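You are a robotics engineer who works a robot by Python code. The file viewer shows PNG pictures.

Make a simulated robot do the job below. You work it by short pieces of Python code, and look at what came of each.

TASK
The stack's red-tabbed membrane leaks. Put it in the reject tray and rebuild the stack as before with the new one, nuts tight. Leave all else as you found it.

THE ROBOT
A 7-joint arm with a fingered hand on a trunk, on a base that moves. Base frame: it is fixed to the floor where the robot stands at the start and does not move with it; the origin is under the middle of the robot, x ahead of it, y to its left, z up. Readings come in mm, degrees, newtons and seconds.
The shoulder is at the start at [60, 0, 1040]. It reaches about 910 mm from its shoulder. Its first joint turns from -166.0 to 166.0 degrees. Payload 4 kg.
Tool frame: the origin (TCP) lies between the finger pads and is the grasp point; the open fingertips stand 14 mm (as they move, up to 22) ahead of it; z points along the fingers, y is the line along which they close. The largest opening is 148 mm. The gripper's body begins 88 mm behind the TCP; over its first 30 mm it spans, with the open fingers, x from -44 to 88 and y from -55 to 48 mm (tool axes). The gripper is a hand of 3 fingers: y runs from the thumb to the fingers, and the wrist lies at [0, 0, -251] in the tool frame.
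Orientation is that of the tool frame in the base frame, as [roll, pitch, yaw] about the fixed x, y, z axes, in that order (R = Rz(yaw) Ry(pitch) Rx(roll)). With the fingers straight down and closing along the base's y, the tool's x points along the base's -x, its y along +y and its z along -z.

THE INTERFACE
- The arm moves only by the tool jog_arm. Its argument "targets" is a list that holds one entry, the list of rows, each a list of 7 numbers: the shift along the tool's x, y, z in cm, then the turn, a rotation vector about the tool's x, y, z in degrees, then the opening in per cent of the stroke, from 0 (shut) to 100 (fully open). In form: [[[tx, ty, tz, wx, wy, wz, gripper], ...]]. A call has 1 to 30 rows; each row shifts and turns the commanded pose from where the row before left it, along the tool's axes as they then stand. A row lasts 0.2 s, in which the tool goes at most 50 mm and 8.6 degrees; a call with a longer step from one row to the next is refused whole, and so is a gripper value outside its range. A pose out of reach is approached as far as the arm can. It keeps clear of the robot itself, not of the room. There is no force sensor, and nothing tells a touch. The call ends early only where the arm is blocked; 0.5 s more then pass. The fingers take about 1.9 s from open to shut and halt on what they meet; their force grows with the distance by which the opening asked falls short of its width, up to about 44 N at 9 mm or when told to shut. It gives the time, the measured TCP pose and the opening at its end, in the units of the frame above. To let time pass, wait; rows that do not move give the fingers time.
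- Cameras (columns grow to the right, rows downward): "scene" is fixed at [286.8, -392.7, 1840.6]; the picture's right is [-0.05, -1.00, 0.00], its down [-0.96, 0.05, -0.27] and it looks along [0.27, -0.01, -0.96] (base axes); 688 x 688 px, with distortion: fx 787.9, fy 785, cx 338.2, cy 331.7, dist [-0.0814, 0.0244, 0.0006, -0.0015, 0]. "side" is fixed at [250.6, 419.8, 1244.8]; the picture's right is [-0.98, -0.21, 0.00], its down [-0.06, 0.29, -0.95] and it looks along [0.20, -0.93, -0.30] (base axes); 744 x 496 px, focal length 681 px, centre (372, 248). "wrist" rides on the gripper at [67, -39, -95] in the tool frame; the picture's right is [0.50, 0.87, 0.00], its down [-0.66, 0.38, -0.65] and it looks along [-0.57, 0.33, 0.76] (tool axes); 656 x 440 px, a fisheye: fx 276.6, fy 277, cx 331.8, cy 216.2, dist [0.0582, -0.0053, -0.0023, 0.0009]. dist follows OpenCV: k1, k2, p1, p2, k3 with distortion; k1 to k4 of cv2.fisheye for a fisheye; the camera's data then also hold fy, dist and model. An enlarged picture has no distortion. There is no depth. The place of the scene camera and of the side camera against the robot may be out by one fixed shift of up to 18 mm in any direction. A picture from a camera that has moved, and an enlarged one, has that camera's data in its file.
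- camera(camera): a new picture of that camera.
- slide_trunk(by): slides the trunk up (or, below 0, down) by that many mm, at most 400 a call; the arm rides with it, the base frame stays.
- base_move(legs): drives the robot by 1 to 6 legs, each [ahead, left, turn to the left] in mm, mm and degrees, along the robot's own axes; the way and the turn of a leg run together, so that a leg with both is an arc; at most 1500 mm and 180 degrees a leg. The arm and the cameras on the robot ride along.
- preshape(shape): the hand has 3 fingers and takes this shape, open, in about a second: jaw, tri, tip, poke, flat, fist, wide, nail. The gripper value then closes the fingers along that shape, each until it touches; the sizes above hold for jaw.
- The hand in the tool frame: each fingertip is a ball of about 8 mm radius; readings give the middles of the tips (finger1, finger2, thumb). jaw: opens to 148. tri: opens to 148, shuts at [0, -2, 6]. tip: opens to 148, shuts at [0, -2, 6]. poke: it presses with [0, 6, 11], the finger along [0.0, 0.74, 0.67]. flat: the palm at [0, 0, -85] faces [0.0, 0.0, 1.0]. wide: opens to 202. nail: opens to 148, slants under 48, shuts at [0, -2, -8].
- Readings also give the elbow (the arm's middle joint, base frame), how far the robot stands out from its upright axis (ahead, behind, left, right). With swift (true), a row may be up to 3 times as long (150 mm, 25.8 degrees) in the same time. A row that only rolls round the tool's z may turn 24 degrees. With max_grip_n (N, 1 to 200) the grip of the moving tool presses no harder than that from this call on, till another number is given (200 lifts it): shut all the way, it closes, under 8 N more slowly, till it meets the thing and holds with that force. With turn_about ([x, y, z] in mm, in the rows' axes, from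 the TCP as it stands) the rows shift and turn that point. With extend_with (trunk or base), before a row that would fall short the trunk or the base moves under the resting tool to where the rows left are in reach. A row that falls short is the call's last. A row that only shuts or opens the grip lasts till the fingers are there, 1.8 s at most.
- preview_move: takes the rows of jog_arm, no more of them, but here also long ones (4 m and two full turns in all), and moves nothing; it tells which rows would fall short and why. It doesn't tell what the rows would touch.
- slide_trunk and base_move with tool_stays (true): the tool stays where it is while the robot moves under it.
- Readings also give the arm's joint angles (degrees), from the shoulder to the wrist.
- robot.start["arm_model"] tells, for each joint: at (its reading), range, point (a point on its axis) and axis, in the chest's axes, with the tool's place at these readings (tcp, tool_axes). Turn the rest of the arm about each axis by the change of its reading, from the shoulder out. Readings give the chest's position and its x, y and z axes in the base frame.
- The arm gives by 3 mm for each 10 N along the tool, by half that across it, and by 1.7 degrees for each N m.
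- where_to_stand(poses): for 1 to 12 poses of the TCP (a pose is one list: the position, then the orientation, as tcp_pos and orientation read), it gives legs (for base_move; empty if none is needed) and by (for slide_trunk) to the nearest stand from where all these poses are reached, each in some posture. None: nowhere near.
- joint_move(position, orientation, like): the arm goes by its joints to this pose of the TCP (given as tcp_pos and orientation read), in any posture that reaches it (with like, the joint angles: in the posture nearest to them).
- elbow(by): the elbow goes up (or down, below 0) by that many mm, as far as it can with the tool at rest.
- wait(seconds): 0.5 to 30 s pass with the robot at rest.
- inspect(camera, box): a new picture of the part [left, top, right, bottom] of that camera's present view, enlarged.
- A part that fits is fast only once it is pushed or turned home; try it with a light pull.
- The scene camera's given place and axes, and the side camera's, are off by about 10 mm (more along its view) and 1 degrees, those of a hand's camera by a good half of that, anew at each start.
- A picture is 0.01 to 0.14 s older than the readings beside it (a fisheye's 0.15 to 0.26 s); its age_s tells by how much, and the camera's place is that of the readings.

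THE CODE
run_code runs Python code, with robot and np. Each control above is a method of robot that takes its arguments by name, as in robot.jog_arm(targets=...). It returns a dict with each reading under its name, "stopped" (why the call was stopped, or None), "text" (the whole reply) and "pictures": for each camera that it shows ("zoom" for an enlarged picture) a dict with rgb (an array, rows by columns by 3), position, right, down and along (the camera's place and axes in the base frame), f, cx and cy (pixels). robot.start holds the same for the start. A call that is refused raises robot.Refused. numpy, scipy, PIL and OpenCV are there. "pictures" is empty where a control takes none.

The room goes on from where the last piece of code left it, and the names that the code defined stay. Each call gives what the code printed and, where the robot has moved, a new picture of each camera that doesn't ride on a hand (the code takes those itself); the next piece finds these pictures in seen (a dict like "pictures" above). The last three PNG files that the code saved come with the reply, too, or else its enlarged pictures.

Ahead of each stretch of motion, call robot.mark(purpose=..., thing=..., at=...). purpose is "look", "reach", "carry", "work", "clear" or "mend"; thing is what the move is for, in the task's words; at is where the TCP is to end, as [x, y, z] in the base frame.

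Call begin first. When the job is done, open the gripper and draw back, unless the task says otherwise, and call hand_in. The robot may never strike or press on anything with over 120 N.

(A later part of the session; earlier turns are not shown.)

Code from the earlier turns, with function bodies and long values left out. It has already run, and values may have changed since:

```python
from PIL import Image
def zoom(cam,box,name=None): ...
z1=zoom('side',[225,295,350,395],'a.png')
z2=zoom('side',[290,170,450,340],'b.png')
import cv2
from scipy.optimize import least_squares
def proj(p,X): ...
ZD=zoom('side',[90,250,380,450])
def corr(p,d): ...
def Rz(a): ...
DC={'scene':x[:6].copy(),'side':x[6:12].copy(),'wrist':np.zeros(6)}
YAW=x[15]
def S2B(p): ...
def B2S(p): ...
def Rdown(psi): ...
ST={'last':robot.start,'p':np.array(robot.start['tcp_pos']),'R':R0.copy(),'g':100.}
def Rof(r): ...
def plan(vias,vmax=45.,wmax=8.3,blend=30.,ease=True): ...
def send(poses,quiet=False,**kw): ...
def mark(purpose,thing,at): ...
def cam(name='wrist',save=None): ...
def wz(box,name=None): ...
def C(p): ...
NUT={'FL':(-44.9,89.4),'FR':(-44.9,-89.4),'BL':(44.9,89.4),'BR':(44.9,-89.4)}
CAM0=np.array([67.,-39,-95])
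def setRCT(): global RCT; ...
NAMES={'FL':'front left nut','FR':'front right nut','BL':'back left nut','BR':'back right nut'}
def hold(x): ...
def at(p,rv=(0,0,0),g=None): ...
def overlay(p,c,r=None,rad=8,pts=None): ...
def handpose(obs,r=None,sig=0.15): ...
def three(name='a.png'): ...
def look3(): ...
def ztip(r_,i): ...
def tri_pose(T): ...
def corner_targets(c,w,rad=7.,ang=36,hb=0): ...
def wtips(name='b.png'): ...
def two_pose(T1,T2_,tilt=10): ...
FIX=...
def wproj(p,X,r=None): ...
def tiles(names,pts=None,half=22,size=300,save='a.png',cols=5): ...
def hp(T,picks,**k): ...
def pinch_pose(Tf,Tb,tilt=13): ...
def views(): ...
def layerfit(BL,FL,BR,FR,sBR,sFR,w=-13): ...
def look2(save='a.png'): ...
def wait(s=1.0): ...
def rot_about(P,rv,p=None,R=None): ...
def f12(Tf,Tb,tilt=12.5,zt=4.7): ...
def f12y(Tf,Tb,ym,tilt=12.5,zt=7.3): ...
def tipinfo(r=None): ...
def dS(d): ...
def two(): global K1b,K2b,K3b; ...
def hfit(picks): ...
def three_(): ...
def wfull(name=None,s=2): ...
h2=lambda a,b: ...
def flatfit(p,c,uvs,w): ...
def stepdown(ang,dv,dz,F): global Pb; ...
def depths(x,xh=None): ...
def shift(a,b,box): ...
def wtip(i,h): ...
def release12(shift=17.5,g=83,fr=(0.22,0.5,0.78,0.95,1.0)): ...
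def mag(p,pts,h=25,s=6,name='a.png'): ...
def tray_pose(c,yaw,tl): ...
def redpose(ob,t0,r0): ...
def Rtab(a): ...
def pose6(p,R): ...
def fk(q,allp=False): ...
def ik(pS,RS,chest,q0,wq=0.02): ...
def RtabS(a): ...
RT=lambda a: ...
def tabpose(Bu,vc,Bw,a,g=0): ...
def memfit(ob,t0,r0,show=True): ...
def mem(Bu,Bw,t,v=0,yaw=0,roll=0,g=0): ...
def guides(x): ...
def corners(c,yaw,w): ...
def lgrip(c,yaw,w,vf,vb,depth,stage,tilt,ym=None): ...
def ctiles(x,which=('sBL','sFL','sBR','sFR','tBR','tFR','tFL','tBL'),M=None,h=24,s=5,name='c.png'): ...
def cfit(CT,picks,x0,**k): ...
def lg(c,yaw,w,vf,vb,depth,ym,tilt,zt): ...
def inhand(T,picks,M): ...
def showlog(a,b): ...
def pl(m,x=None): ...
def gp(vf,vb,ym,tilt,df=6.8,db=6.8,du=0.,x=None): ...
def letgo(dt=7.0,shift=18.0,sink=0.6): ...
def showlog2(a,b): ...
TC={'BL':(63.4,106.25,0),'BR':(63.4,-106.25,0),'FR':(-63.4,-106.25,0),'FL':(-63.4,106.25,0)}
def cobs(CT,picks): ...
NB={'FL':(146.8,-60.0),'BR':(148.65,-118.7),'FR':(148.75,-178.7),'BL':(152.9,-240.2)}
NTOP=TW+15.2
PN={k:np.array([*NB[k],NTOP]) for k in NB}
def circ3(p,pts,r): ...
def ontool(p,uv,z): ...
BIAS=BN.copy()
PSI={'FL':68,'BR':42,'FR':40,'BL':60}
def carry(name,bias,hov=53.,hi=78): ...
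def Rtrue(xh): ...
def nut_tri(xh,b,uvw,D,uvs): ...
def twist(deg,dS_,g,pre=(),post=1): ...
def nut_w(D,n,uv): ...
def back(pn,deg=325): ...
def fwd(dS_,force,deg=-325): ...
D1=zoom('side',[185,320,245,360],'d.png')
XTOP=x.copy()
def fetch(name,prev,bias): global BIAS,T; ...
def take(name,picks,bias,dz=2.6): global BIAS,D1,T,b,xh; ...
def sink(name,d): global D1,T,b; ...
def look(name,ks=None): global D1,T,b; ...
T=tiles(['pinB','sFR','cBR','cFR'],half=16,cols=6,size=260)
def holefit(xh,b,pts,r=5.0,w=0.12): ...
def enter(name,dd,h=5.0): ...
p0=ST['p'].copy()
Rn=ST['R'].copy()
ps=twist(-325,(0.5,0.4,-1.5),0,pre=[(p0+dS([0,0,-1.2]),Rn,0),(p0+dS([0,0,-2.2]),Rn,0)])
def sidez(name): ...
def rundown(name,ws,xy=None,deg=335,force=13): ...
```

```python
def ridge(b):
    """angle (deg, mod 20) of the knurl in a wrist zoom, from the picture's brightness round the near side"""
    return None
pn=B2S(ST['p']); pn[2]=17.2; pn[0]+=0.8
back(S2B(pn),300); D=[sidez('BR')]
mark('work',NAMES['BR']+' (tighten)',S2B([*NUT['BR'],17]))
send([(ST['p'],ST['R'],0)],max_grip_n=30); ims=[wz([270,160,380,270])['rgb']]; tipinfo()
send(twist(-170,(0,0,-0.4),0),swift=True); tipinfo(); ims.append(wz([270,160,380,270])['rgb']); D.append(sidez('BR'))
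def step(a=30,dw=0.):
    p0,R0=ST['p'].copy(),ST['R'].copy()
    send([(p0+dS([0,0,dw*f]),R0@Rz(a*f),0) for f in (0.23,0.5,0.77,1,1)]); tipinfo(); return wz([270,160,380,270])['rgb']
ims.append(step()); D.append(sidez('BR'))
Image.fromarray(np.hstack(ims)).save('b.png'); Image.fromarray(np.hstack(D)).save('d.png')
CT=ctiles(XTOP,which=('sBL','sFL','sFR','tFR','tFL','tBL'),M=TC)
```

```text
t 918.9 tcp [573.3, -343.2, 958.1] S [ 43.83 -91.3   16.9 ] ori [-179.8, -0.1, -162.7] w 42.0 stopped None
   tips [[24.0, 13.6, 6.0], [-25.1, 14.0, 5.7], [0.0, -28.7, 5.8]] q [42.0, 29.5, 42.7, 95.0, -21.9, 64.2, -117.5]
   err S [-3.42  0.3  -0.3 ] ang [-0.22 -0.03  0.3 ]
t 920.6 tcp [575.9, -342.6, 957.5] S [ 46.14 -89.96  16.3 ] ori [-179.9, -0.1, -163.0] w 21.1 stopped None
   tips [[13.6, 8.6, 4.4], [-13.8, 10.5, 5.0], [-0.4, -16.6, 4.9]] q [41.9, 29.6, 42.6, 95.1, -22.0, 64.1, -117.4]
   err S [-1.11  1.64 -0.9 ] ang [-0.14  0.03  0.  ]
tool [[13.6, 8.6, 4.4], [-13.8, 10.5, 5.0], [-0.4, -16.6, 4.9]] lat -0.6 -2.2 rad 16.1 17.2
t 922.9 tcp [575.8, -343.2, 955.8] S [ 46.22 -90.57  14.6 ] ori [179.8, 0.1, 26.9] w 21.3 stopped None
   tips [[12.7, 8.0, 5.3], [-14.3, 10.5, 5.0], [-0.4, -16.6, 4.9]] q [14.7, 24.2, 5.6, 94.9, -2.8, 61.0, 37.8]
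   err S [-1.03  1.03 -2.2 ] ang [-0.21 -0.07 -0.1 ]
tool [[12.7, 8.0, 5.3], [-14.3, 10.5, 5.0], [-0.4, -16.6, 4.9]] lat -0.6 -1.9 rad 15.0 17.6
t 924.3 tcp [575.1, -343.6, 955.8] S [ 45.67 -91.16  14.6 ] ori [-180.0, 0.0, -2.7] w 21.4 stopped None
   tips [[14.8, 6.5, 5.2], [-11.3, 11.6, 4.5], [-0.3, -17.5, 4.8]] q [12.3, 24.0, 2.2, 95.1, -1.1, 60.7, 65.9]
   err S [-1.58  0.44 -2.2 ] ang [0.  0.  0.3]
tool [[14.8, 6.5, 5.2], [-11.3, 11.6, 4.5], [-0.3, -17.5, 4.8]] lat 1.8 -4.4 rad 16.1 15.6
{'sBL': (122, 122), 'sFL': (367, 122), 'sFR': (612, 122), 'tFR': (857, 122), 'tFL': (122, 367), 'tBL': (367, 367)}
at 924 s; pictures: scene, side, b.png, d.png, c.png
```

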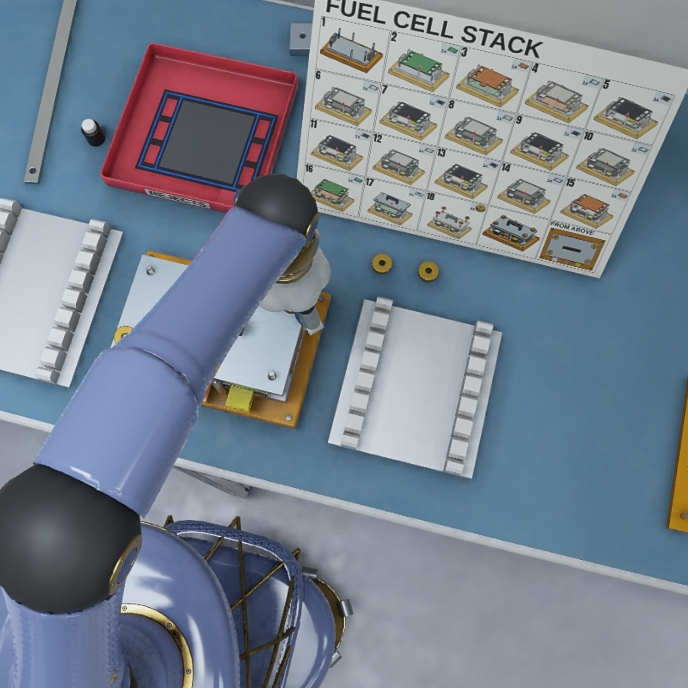

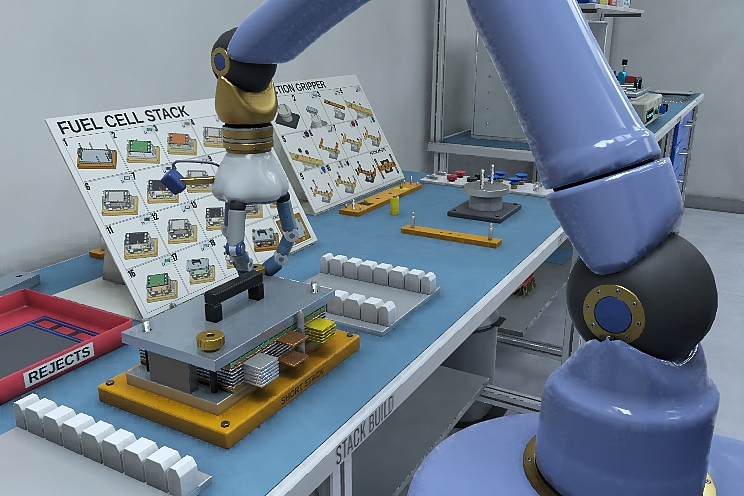

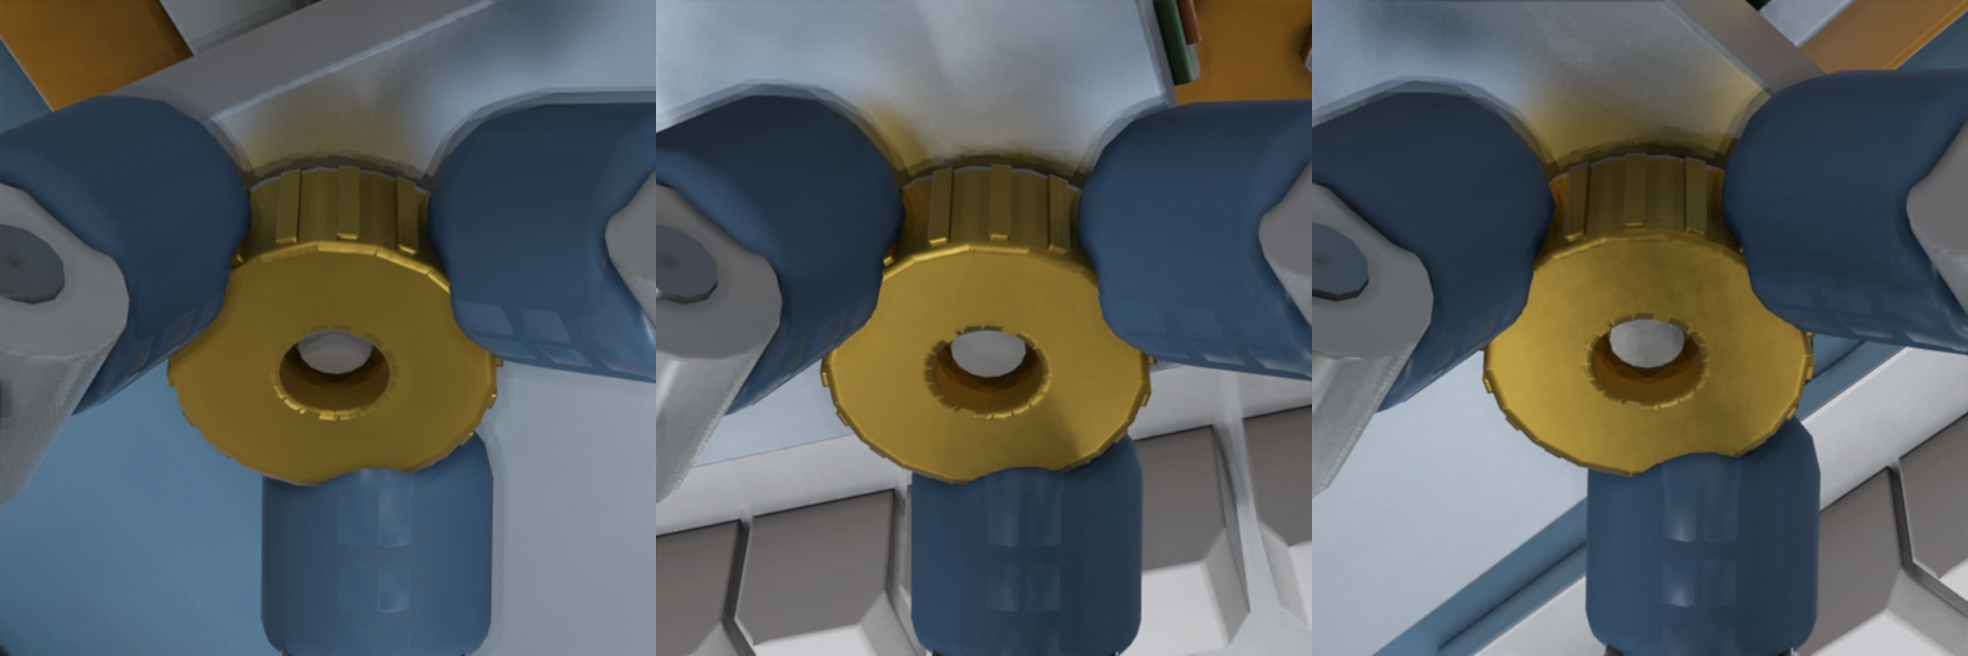

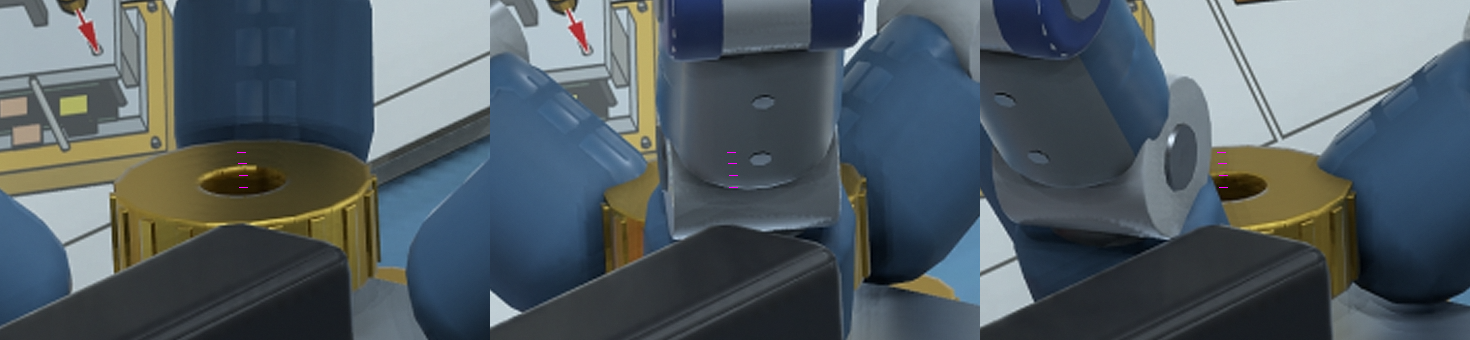

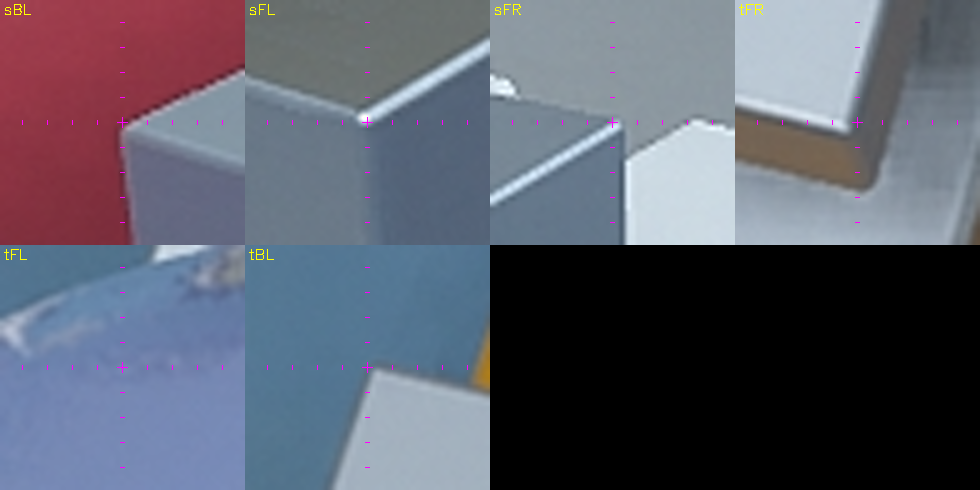

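```python
ims=[ims[-1]]; D=[D[-1]]
for k in range(2):
    ims.append(step(30 if k==0 else 26,0.3)); D.append(sidez('BR'))
Image.fromarray(np.hstack(ims)).save('b.png'); Image.fromarray(np.hstack(D)).save('d.png')
CT=ctiles(XTOP,which=('sBL','sFL','sFR','tFR','tBL'),M=TC)
```

```text
t 925.8 tcp [585.9, -340.4, 956.9] S [ 55.05 -84.91  15.7 ] ori [-179.9, -0.9, -33.0] w 17.0 stopped None
   tips [[11.3, 6.4, 4.2], [-8.0, -13.8, -5.0], [0.9, -8.5, 1.6]] q [7.1, 24.2, -3.8, 94.6, 1.8, 60.4, 94.6]
   err S [ 7.8   6.69 -1.4 ] ang [-0.15 -0.89  0.  ]
tool [[11.3, 6.4, 4.2], [-8.0, -13.8, -5.0], [0.9, -8.5, 1.6]] lat 0.1 16.0 rad 13.0 0.0
t 927.2 tcp [584.1, -338.1, 958.5] S [ 52.65 -83.25  17.3 ] ori [-179.4, -0.6, -58.7] w 9.6 stopped None
   tips [[4.4, -4.9, -0.8], [-7.1, -12.9, -3.4], [-0.1, -7.0, 1.9]] q [3.0, 24.2, -8.9, 94.6, 4.6, 60.7, 118.3]
   err S [ 5.4   8.35 -0.1 ] ang [ 0.05 -0.85  0.3 ]
tool [[4.4, -4.9, -0.8], [-7.1, -12.9, -3.4], [-0.1, -7.0, 1.9]] lat 6.4 14.7 rad 1.4 -0.3
{'sBL': (122, 122), 'sFL': (367, 122), 'sFR': (612, 122), 'tFR': (857, 122), 'tBL': (122, 367)}
at 927 s; pictures: scene, side, b.png, d.png, c.png
```

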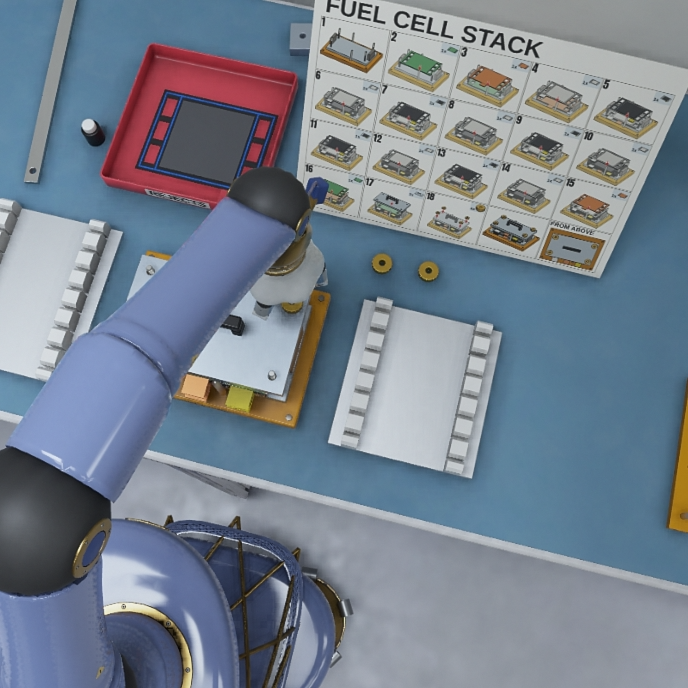

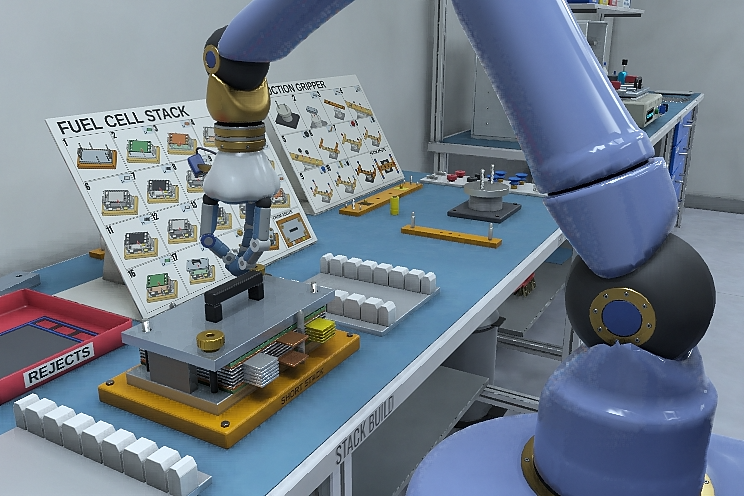

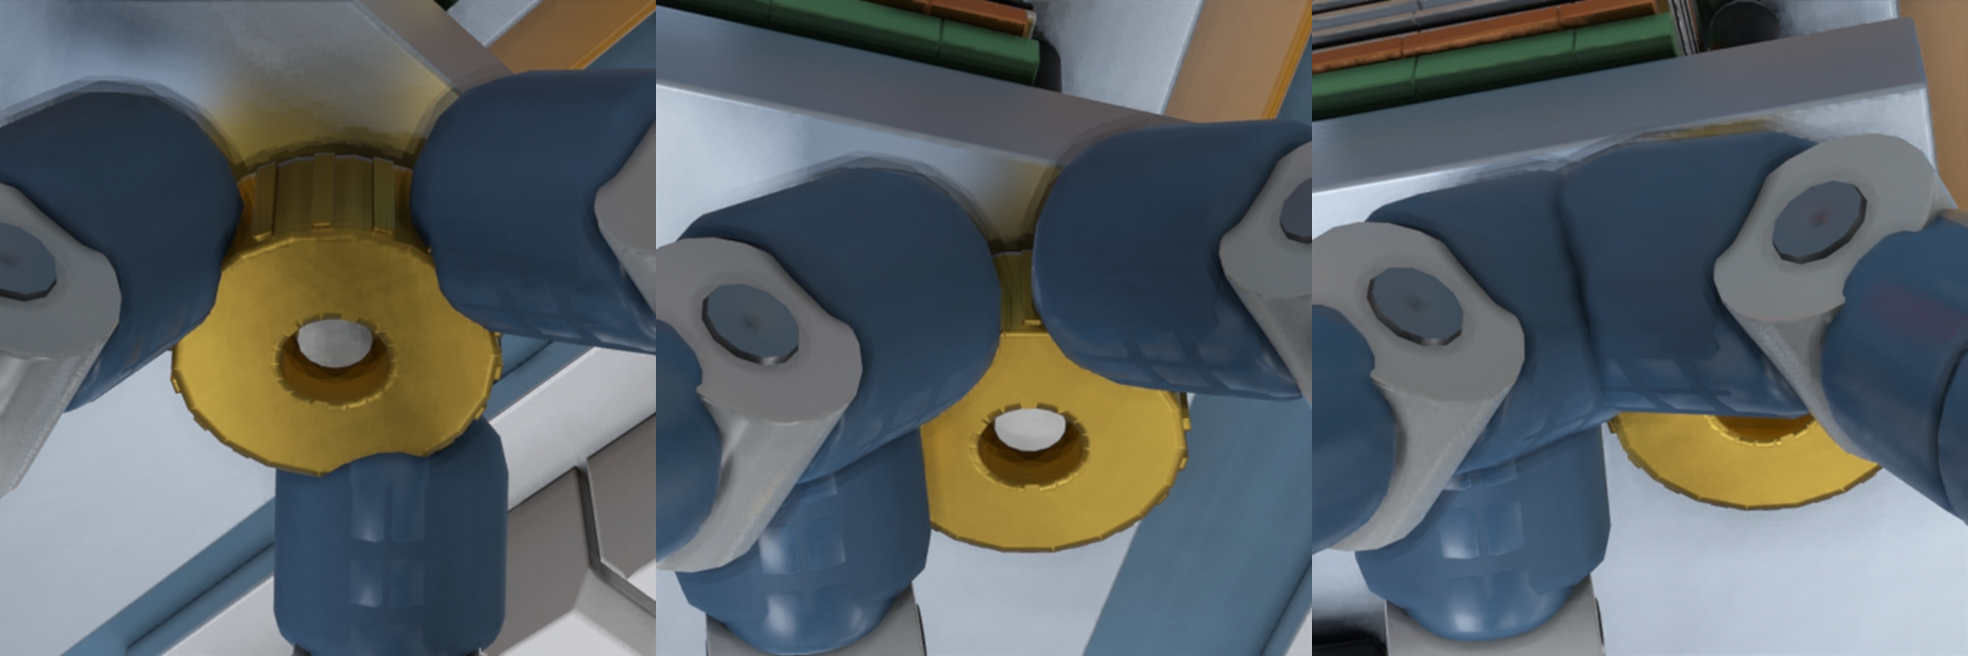

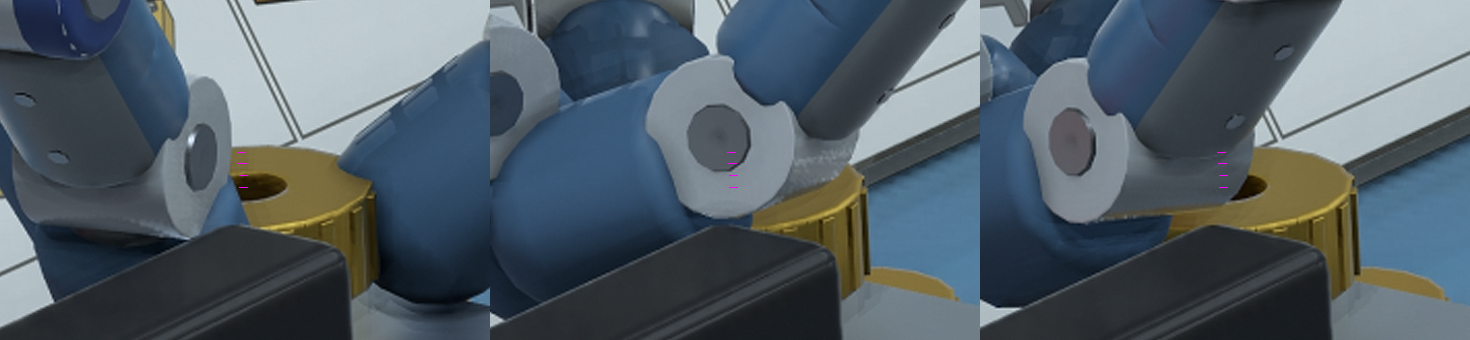

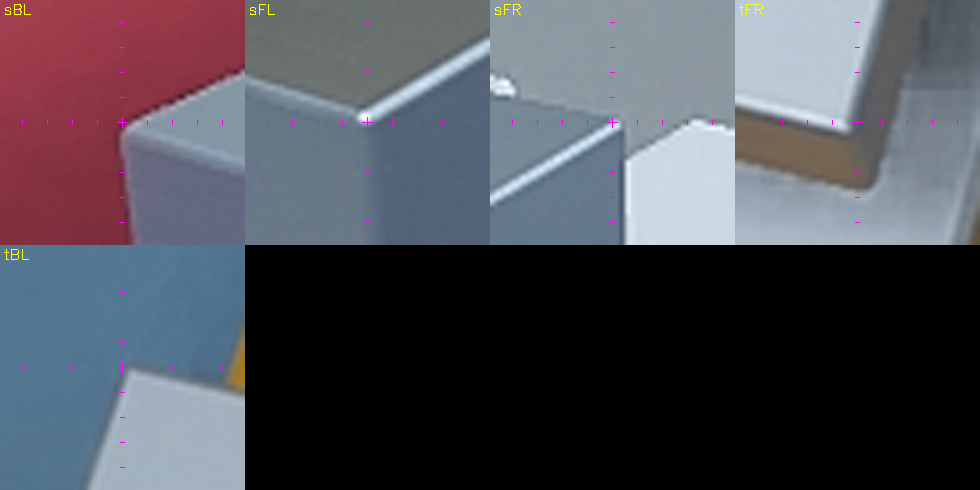

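```python
p0,R0=ST['p'].copy(),ST['R'].copy()
mark('clear',NAMES['BR'],p0+[0,0,30])
send([(p0+dS([2,2,3]),R0,30),(p0+dS([2,2,9]),R0,30),(p0+dS([1,1,18]),R0,30),(p0+dS([0,0,26]),R0,28),(p0+dS([0,0,26]),R0,28)],max_grip_n=20); tipinfo()
Image.fromarray(np.hstack([sidez('BR'),sidez('FL')])).save('d.png'); b=wz([270,130,380,240],'b.png')
L=[(k,v['rgb'].shape,round(float(v['f'])),np.round(v['position']).tolist()) for k,v in list(globals().items()) if isinstance(v,dict) and 'rgb' in v and 'position' in v and abs(v['position'][2]-1244.8)<1]
print([(k,f) for k,s_,f,p_ in L])
```

```text
t 928.7 tcp [574.4, -341.8, 985.0] S [ 44.47 -89.64  43.8 ] ori [179.9, 0.0, -58.7] w 42.0 stopped None
   tips [[24.8, 14.7, 5.3], [-23.6, 13.8, 5.2], [0.2, -28.0, 5.5]] q [3.2, 22.4, -9.4, 92.7, 3.9, 65.1, 118.1]
   err S [-2.78  1.96  0.4 ] ang [-0.07  0.07  0.3 ]
tool [[24.8, 14.7, 5.3], [-23.6, 13.8, 5.2], [0.2, -28.0, 5.5]] lat -0.3 -0.2 rad 28.8 27.3
[('z1', 3380), ('z2', 1988), ('ZD', 1690), ('D1', 5633), ('D2', 3380), ('D3', 4072), ('D4', 4072), ('D5', 4072), ('D6', 4072), ('L2', 2166), ('TD', 1988), ('RD', 3380), ('z', 2112), ('A2', 7510), ('A3', 6145), ('B6', 4072), ('F3', 4072), ('Z2', 4072), ('Q1', 2816), ('K2', 4072), ('K3', 4072), ('V1', 4072), ('V2', 4072), ('V3', 4072), ('K2b', 4072), ('K3b', 4072), ('Rb2', 2112), ('G2', 2485), ('A2b', 7510), ('K2c', 2253), ('RK2', 2048), ('RD2', 2414), ('TR2', 2112), ('K3p', 4072), ('K2p', 4072), ('N2', 2414), ('N3', 2503), ('K3c', 5633), ('C2', 2914), ('D0', 8449)]
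at 929 s; pictures: scene, side, d.png, b.png
```

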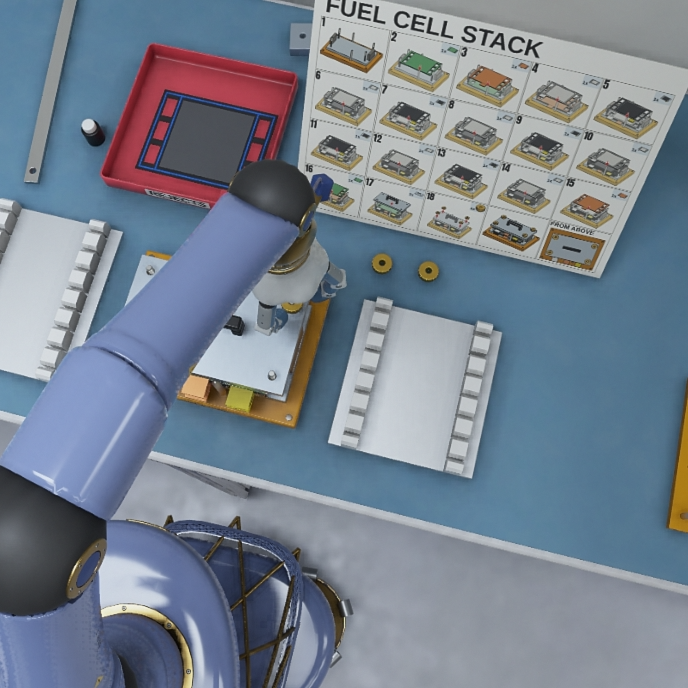

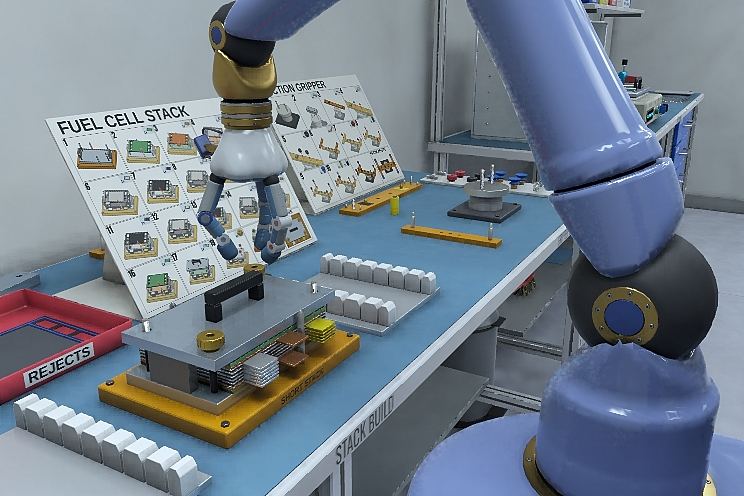

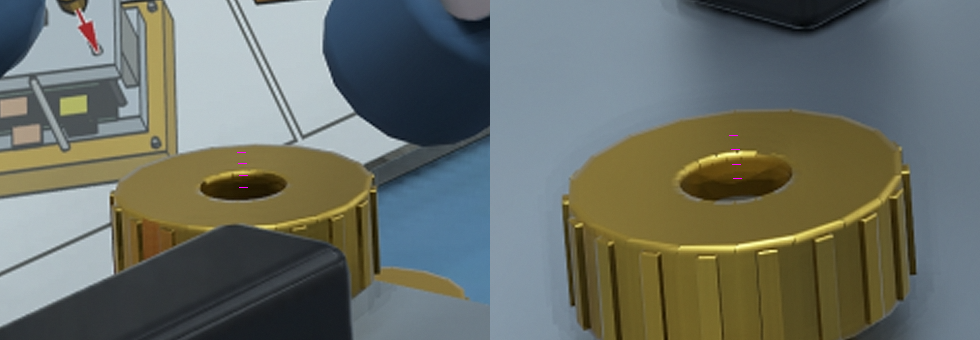

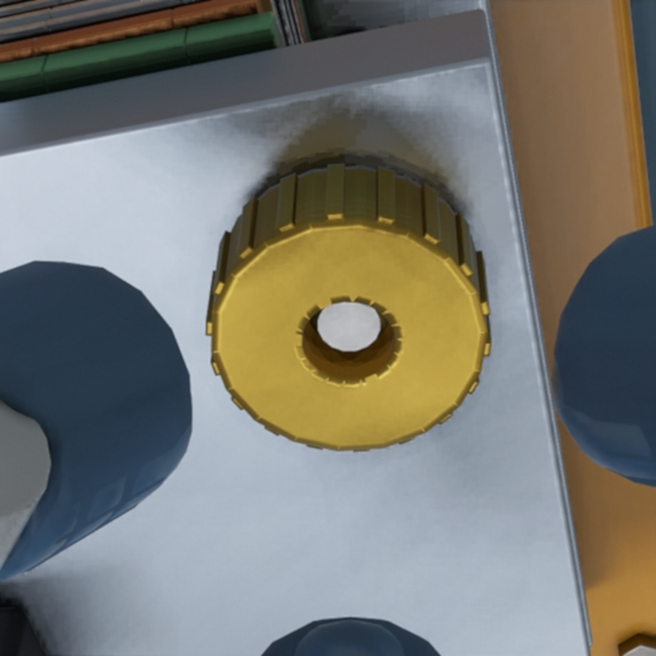

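```python
Image.fromarray(np.vstack([np.hstack([z1['rgb'],z2['rgb']]),np.hstack([ZD['rgb'],robot.start['pictures']['side']['rgb']])])).save('a.png')
for k in ('z1','z2','ZD'):
    p=globals()[k]; print(k,p['f'],p['cx'],p['cy'],p['along'],p['right'])
base=cam('side'); print(base['along'],base['right'],base['down'])
```

```text
z1 3379.6 791.1 -233.1 [ 0.2  -0.93 -0.3 ] [-0.98 -0.21  0.  ]
z2 1988.0 377.8 227.6 [ 0.2  -0.93 -0.3 ] [-0.98 -0.21  0.  ]
ZD 1689.8 711.8 -5.0 [ 0.2  -0.93 -0.3 ] [-0.98 -0.21  0.  ]
[ 0.2  -0.93 -0.3 ] [-0.98 -0.21  0.  ] [-0.06  0.29 -0.95]
at 929 s; pictures: a.png
```

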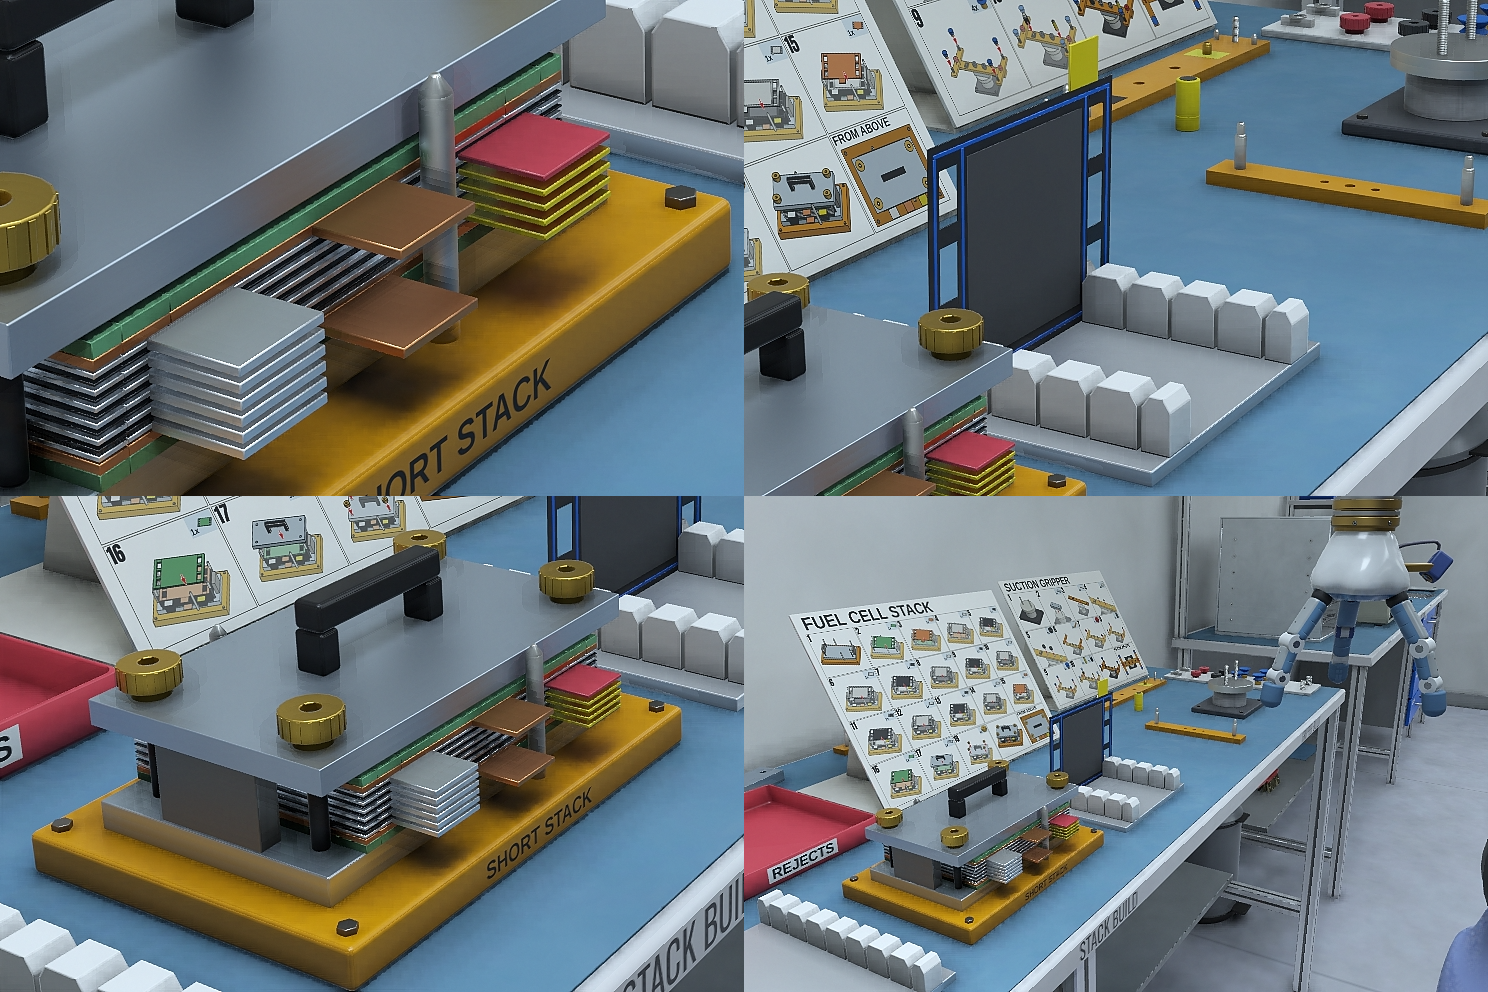

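```python
ZN=zoom('side',[85,250,385,450]); print(ZN['f'],ZN['cx'],ZN['cy'])
from scipy.ndimage import map_coordinates, gaussian_filter
def regshift(A,B,c,rx,ry,ch=None):
    fa=lambda I:(gaussian_filter(I.astype(float),(0.7,0.7,0)))
    A=fa(A);B=fa(B); yy,xx=np.mgrid[int(c[1]-ry):int(c[1]+ry)+1,int(c[0]-rx):int(c[0]+rx)+1]
    m=((xx-c[0])/rx)**2+((yy-c[1])/ry)**2<=1; yy,xx=yy[m],xx[m]; a=A[yy,xx]
    def res(d):
        out=[]
        for k in range(3):
            b_=map_coordinates(B[...,k],[yy+d[1],xx+d[0]],order=3); M=np.c_[b_,np.ones(len(b_))]; co=np.linalg.lstsq(M,a[:,k],rcond=None)[0]; out.append(M@co-a[:,k])
        return np.concatenate(out)
    s=least_squares(res,[0.01,0.01],diff_step=None,x_scale=1.); return s.x,np.sqrt(np.mean(s.fun**2))
def cmpnuts(ks=('FL','BR','FR','BL')):
    ZN=zoom('side',[85,250,385,450]); ims=[]
    for k in ks:
        c=proj(corr(ZD,DC['side']),S2B([*NUT[k],15.2]))[0]; c2=proj(corr(ZD,DC['side']),S2B([*NUT[k],14.2]))[0]; sc=c2[1]-c[1]
        rx=sc*14.5; d,e=regshift(ZD['rgb'],ZN['rgb'],c+[0,-2.2*sc],rx*0.8,sc*5.2); d2,e2=regshift(ZD['rgb'],ZN['rgb'],c,sc*6.5,sc*3.0)
        print(k,'deeper than at start by mm',round(d[1]/sc,3),round(d2[1]/sc,3),'dx',round(d[0]/sc,2),'rms',round(e,1),round(e2,1))
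        x0,y0=int(c[0]-45),int(c[1]-25); ims.append(np.vstack([cv2.resize(I['rgb'][y0:y0+75,x0:x0+90],None,fx=4,fy=4,interpolation=cv2.INTER_CUBIC) for I in (ZD,ZN)]))
    for nm,X,rx,ry in [('handle',(0,42,33),22,22),('bolt',FIX['boltFL'],14,10),('bolt',FIX['boltFR'],14,10)]:
        c=proj(corr(ZD,DC['side']),S2B(X))[0]; print(nm,regshift(ZD['rgb'],ZN['rgb'],c,rx,ry))
    Image.fromarray(np.hstack(ims)).save('a.png'); return ZN
ZN=cmpnuts(('FL','BR'))
```

```text
1689.8 711.8 -5.0
FL deeper than at start by mm -0.002 0.012 dx 0.06 rms 6.1 9.2
BR deeper than at start by mm 0.036 0.021 dx -0.03 rms 5.1 7.4
handle (array([0.97, 0.12]), np.float64(8.698555432454325))
bolt (array([ 0.  , -0.02]), np.float64(1.158718106501406))
bolt (array([-0.04,  0.04]), np.float64(8.420941458394484))
at 929 s; pictures: a.png
```

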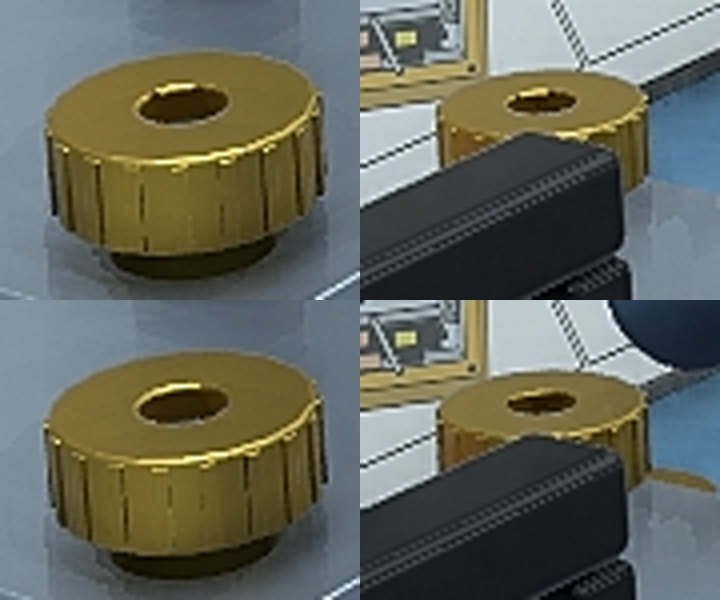

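```python
def fetch(name,prev,bias,rise=52):
    global BIAS,T
    p0=ST['p'].copy(); R0=ST['R'].copy(); s_=NB[name]
    if ST['g']<20:
        mark('clear',NAMES[prev],p0+[0,0,50]); send([(p0,R0,28)],quiet=True)
    BIAS=np.array(bias,float)
    mark('reach',NAMES[name],S2B([*s_,NTOP+2]))
    psi=np.degrees(np.arctan2(-R0[1,0],-R0[0,0])); j7=ST['last']['joint angles'][6]
    while psi+j7>60: psi-=360
    while psi+j7<-300: psi+=360
    n=B2S(p0); f=lambda t: Rdown(psi+(-167-psi)*t)
    v=[(p0+[0,0,rise],f(0.04),28),(C([(n[0]+s_[0])/2,(n[1]+s_[1])/2,70]),f(0.55),28),(C([s_[0]-8,s_[1],56]),f(0.95),28),(C([*s_,-10]),Rdown(-167),28),(C([*s_,NTOP+22]),Rdown(-167),28)]
    ps=plan(v,vmax=40,wmax=14,blend=25); print(psi,len(ps))
    send(ps+[ps[-1]],swift=True,max_grip_n=10)
    T=tiles([k for k in ['FL','BR','FR','BL'][['FL','BR','FR','BL'].index(name):]][:3],pts=PN,half=40,size=400)
fetch('FR','BR',(-1.5,2.8,0.6),rise=22)
```

```text
-238.99999999999994 10
t 931.2 tcp [647.5, -457.8, 898.3] S [ 148.51 -178.94  -42.9 ] ori [179.8, -0.1, 12.9] w 42.5 stopped None
   tips [[24.5, 14.0, 6.1], [-24.2, 14.2, 5.2], [-0.5, -28.9, 6.8]] q [18.1, 48.7, 1.8, 62.8, -1.6, 68.2, 43.7]
   err S [-1.74  2.56  1.  ] ang [-0.12 -0.19 -0.1 ]
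FR [204. 204.]
BL [596. 196.]
at 931 s; pictures: scene, side, a.png
```

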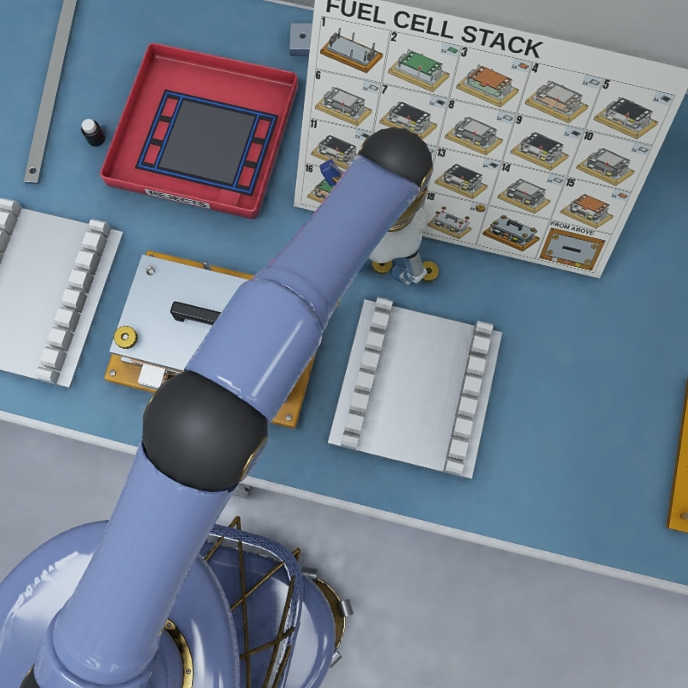

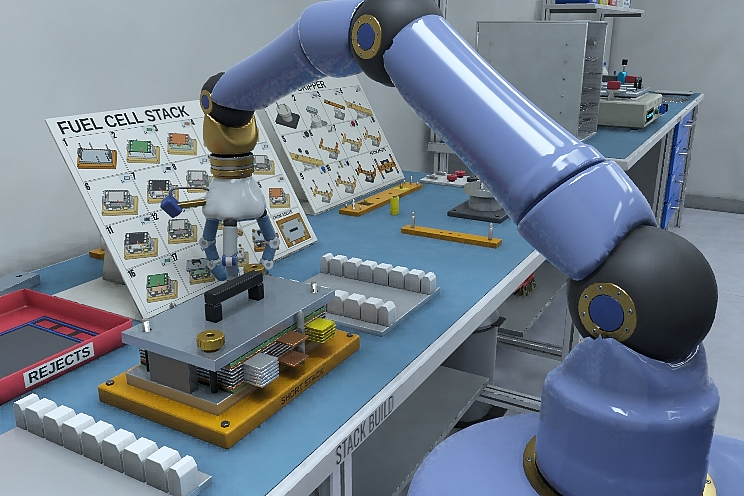

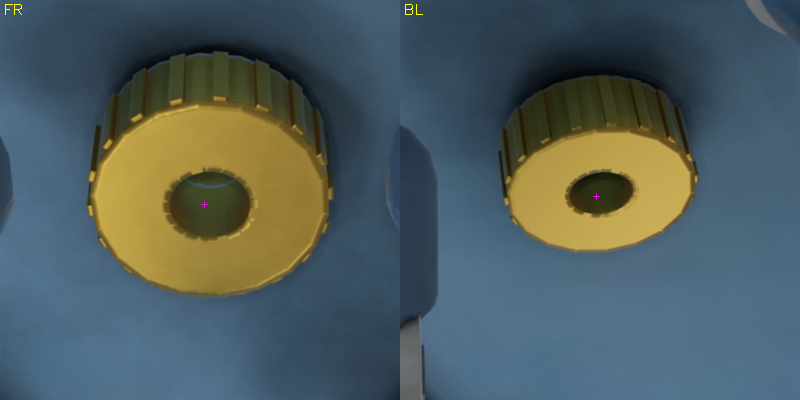

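```python
PSI['FR']=37
take('FR',dict(FR=(210,204),BL=(601,193)),(-2.2,2.6,0.5),dz=2.0)
```

```text
hand S [ 148.13 -178.24  -42.26] rot [-0.02 -0.   -0.05] minus cmd [-2.12  3.26  1.64] res px [ 0.63 -0.7  -0.84  0.9 ]
[[ 176.37 -178.13  -48.26]
 [ 134.29 -202.65  -47.44]
 [ 133.27 -153.48  -49.17]]
t 934.3 tcp [646.8, -459.1, 879.0] S [ 148.23 -180.39  -62.2 ] ori [179.8, -0.1, 12.9] w 22.9 stopped None
   tips [[15.1, 8.7, 5.5], [-15.9, 10.4, 5.0], [-0.3, -18.1, 5.1]] q [19.2, 50.1, 3.8, 64.2, -3.2, 65.5, 44.5]
   err S [-2.64  1.57  2.24] ang [-0.12 -0.19 -0.1 ]
tool [[15.1, 8.7, 5.5], [-15.9, 10.4, 5.0], [-0.3, -18.1, 5.1]] lat 0.0 -1.1 rad 17.4 19.0
19
t 938.3 tcp [487.9, -315.7, 993.3] S [-45.88 -90.2   52.1 ] ori [-180.0, 0.1, -143.0] w 22.3 stopped None
   tips [[15.1, 8.0, 4.8], [-15.5, 8.8, 5.6], [-0.3, -17.7, 5.9]] q [52.6, 10.3, 43.8, 111.4, -8.0, 61.4, -149.6]
   err S [-3.18  1.8  -0.4 ] ang [ 0.08 -0.06 -0.  ]
tool [[15.1, 8.0, 4.8], [-15.5, 8.8, 5.6], [-0.3, -17.7, 5.9]] lat 0.6 0.1 rad 17.1 17.8
pinF [130. 131.]
pinB [395. 129.]
sFR [652. 132.]
sBR [917. 134.]
sFL [1172.  129.]
sBL [1435.  127.]
cBL [132. 390.]
cBR [398. 394.]
cFR [651. 392.]
cFL [912. 390.]
stud in side [[375.45 339.13]]
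at 938 s; pictures: scene, side, a.png, b.png, d.png
```

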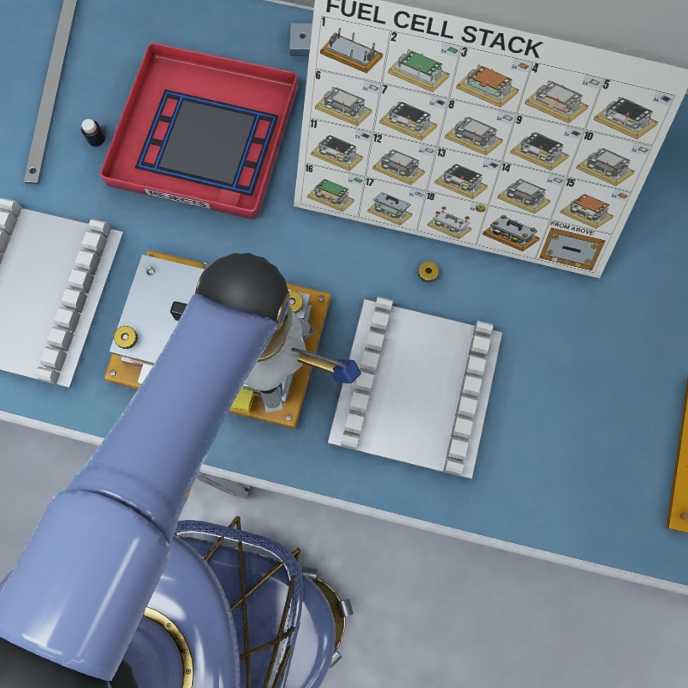

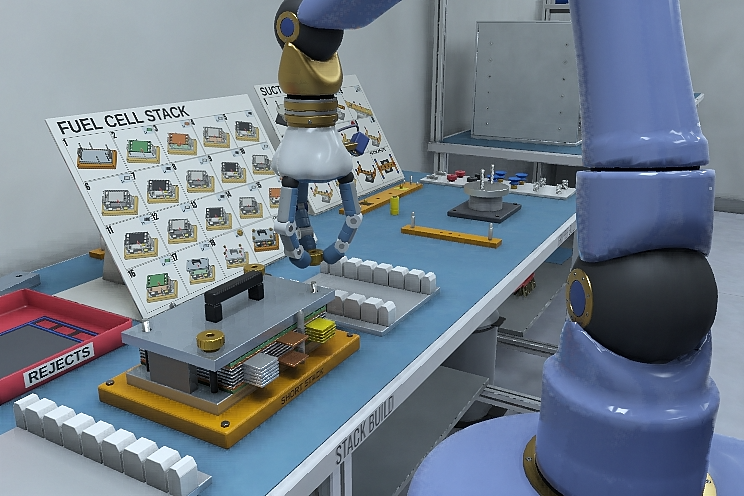

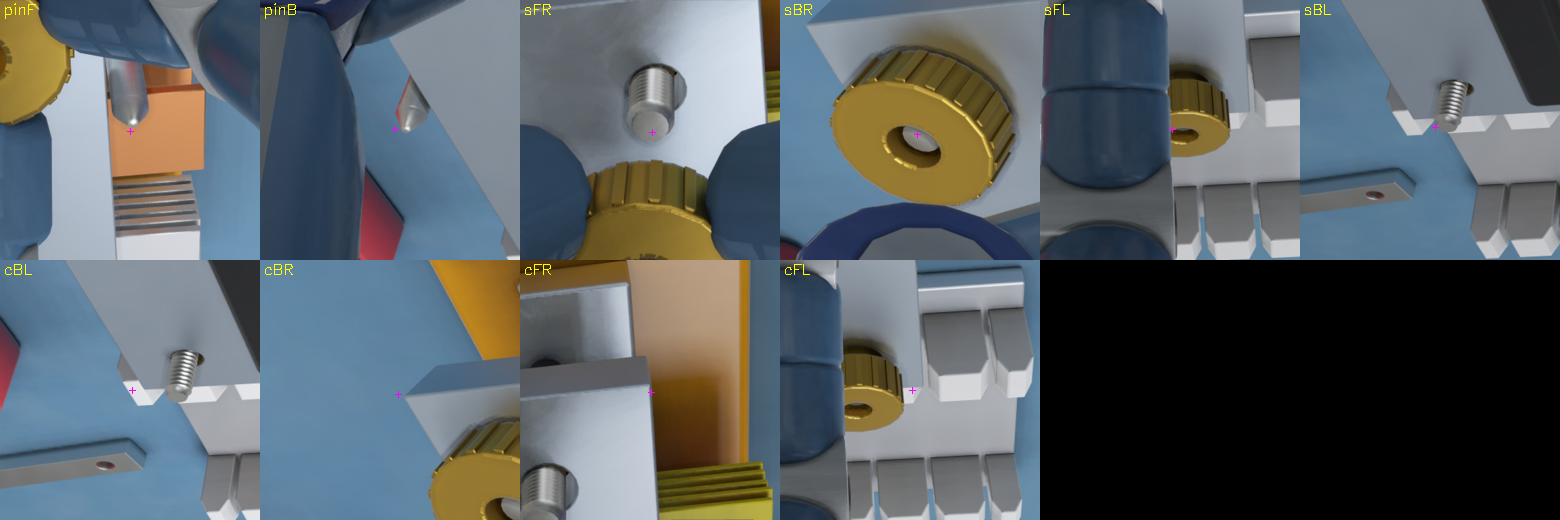

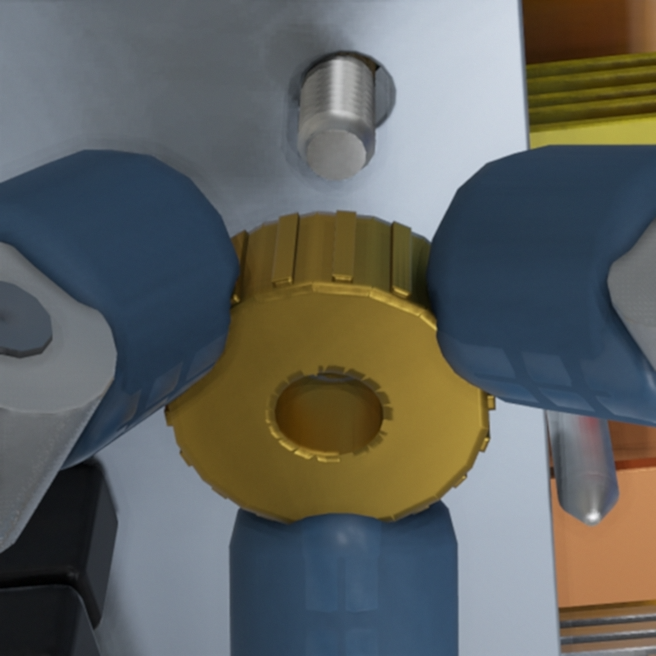

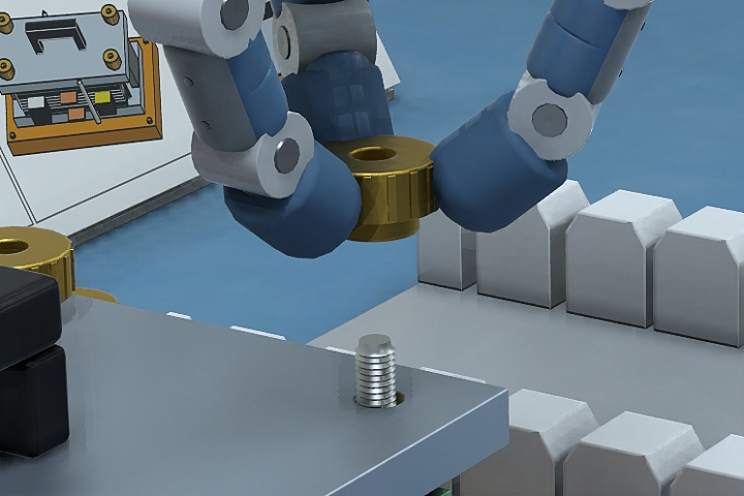

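```python
xh=hfit(dict(pinF=(133,124),pinB=(407,129),sFR=(651,125),sBL=(1449,125),cBR=(404,394),cFR=(651,386)))
t,X=nut_tri(xh,b,(329,414),D1,np.array([374.5,154]))
print('stud top seen', xh[:3]+Rtrue(xh)@ontool(b,(335,154),xh[2]-12.2))
cN=circ3(b,[(170,415),(490,415),(330,286),(222,492),(440,497),(238,305),(425,312)],12.59)
```

```text
hand S [-45.48 -90.02  53.51] rot [-0.01  0.07 -0.57] minus cmd [-2.78  1.98  1.01] res px [ 1.03  0.79 -3.76 -2.45  3.25  0.95 -5.54 -1.02  1.4   0.71  0.12 -0.02]
[[ -60.88  -97.42   48.71]
 [ -43.36  -72.32   47.94]
 [ -31.06 -100.28   47.6 ]]
nut tool [-1.72 -0.24  2.84] S [-44.26 -88.78  50.67] res [-8.32 -4.12]
stud top seen [-44.11 -89.46  12.2 ]
circle (tool) [ 0.89 -1.5  -0.48] res [ 0.06 -0.   -0.03 -0.15  0.11  0.11 -0.11]
at 938 s; pictures: none, as the robot has not moved
```

```python
def joint(name,b,uvn,uvstud,D,uvs,zsize=None,wst=12.2,ps=None):
    r=ST['last']; R=Rz(-0.2)@Rz(YAW).T@Rof(r); t0=B2S(r['tcp_pos']); P=np.array([np.sign(NUT[name][0])*44.8,np.sign(NUT[name][1])*89.3,wst]) if ps is None else np.array(ps)
    def wp(Xt):
        c=RCT.T@(Xt-CAM0-DC['wrist'][:3]); return c[:2]/c[2]*b['f']+[b['cx'],b['cy']]
    def res(x):
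        h=x[:3]; t=ontool(b,uvn,x[3]); X=h+R@t
        o=list((wp(R.T@(P-h))-uvstud)/2)+list((proj(corr(D,DC['side']),S2B(X))[0]-uvs)/1.2)+[(h[2]-t0[2])/1.2]
        if zsize is not None: o.append((x[3]-zsize)/0.9)
        return np.array(o)
    s=least_squares(res,np.r_[t0,1.]); t=ontool(b,uvn,s.x[3]); X=s.x[:3]+R@t
    print('hand',s.x[:3].round(2),'nut tool',t.round(2),'nut S',X.round(2),'off axis',(X-P)[:2].round(2),'res',s.fun.round(1)); return s.x[:3],t,X
print(proj(corr(D1,DC['side']),S2B([-44.8,-89.3,52])))
joint('FR',b,(329,414),np.array([335,154.]),D1,np.array([374.5,154]),-0.48)
joint('FR',b,(329,414),np.array([335,154.]),D1,np.array([374.5,154]))
```

```text
[[369.91 142.96]]
hand [-46.17 -87.87  49.98] nut tool [ 0.61 -1.47 -0.16] nut S [-45.34 -89.23  50.14] off axis [-0.54  0.07] res [-1.4  1.  -1.8 -1.  -1.8  0.4]
hand [-46.23 -88.15  50.4 ] nut tool [ 0.29 -1.31  0.24] nut S [-45.35 -89.16  50.16] off axis [-0.55  0.14] res [-1.5  1.1 -2.  -1.  -1.4]
at 938 s; pictures: none, as the robot has not moved
```

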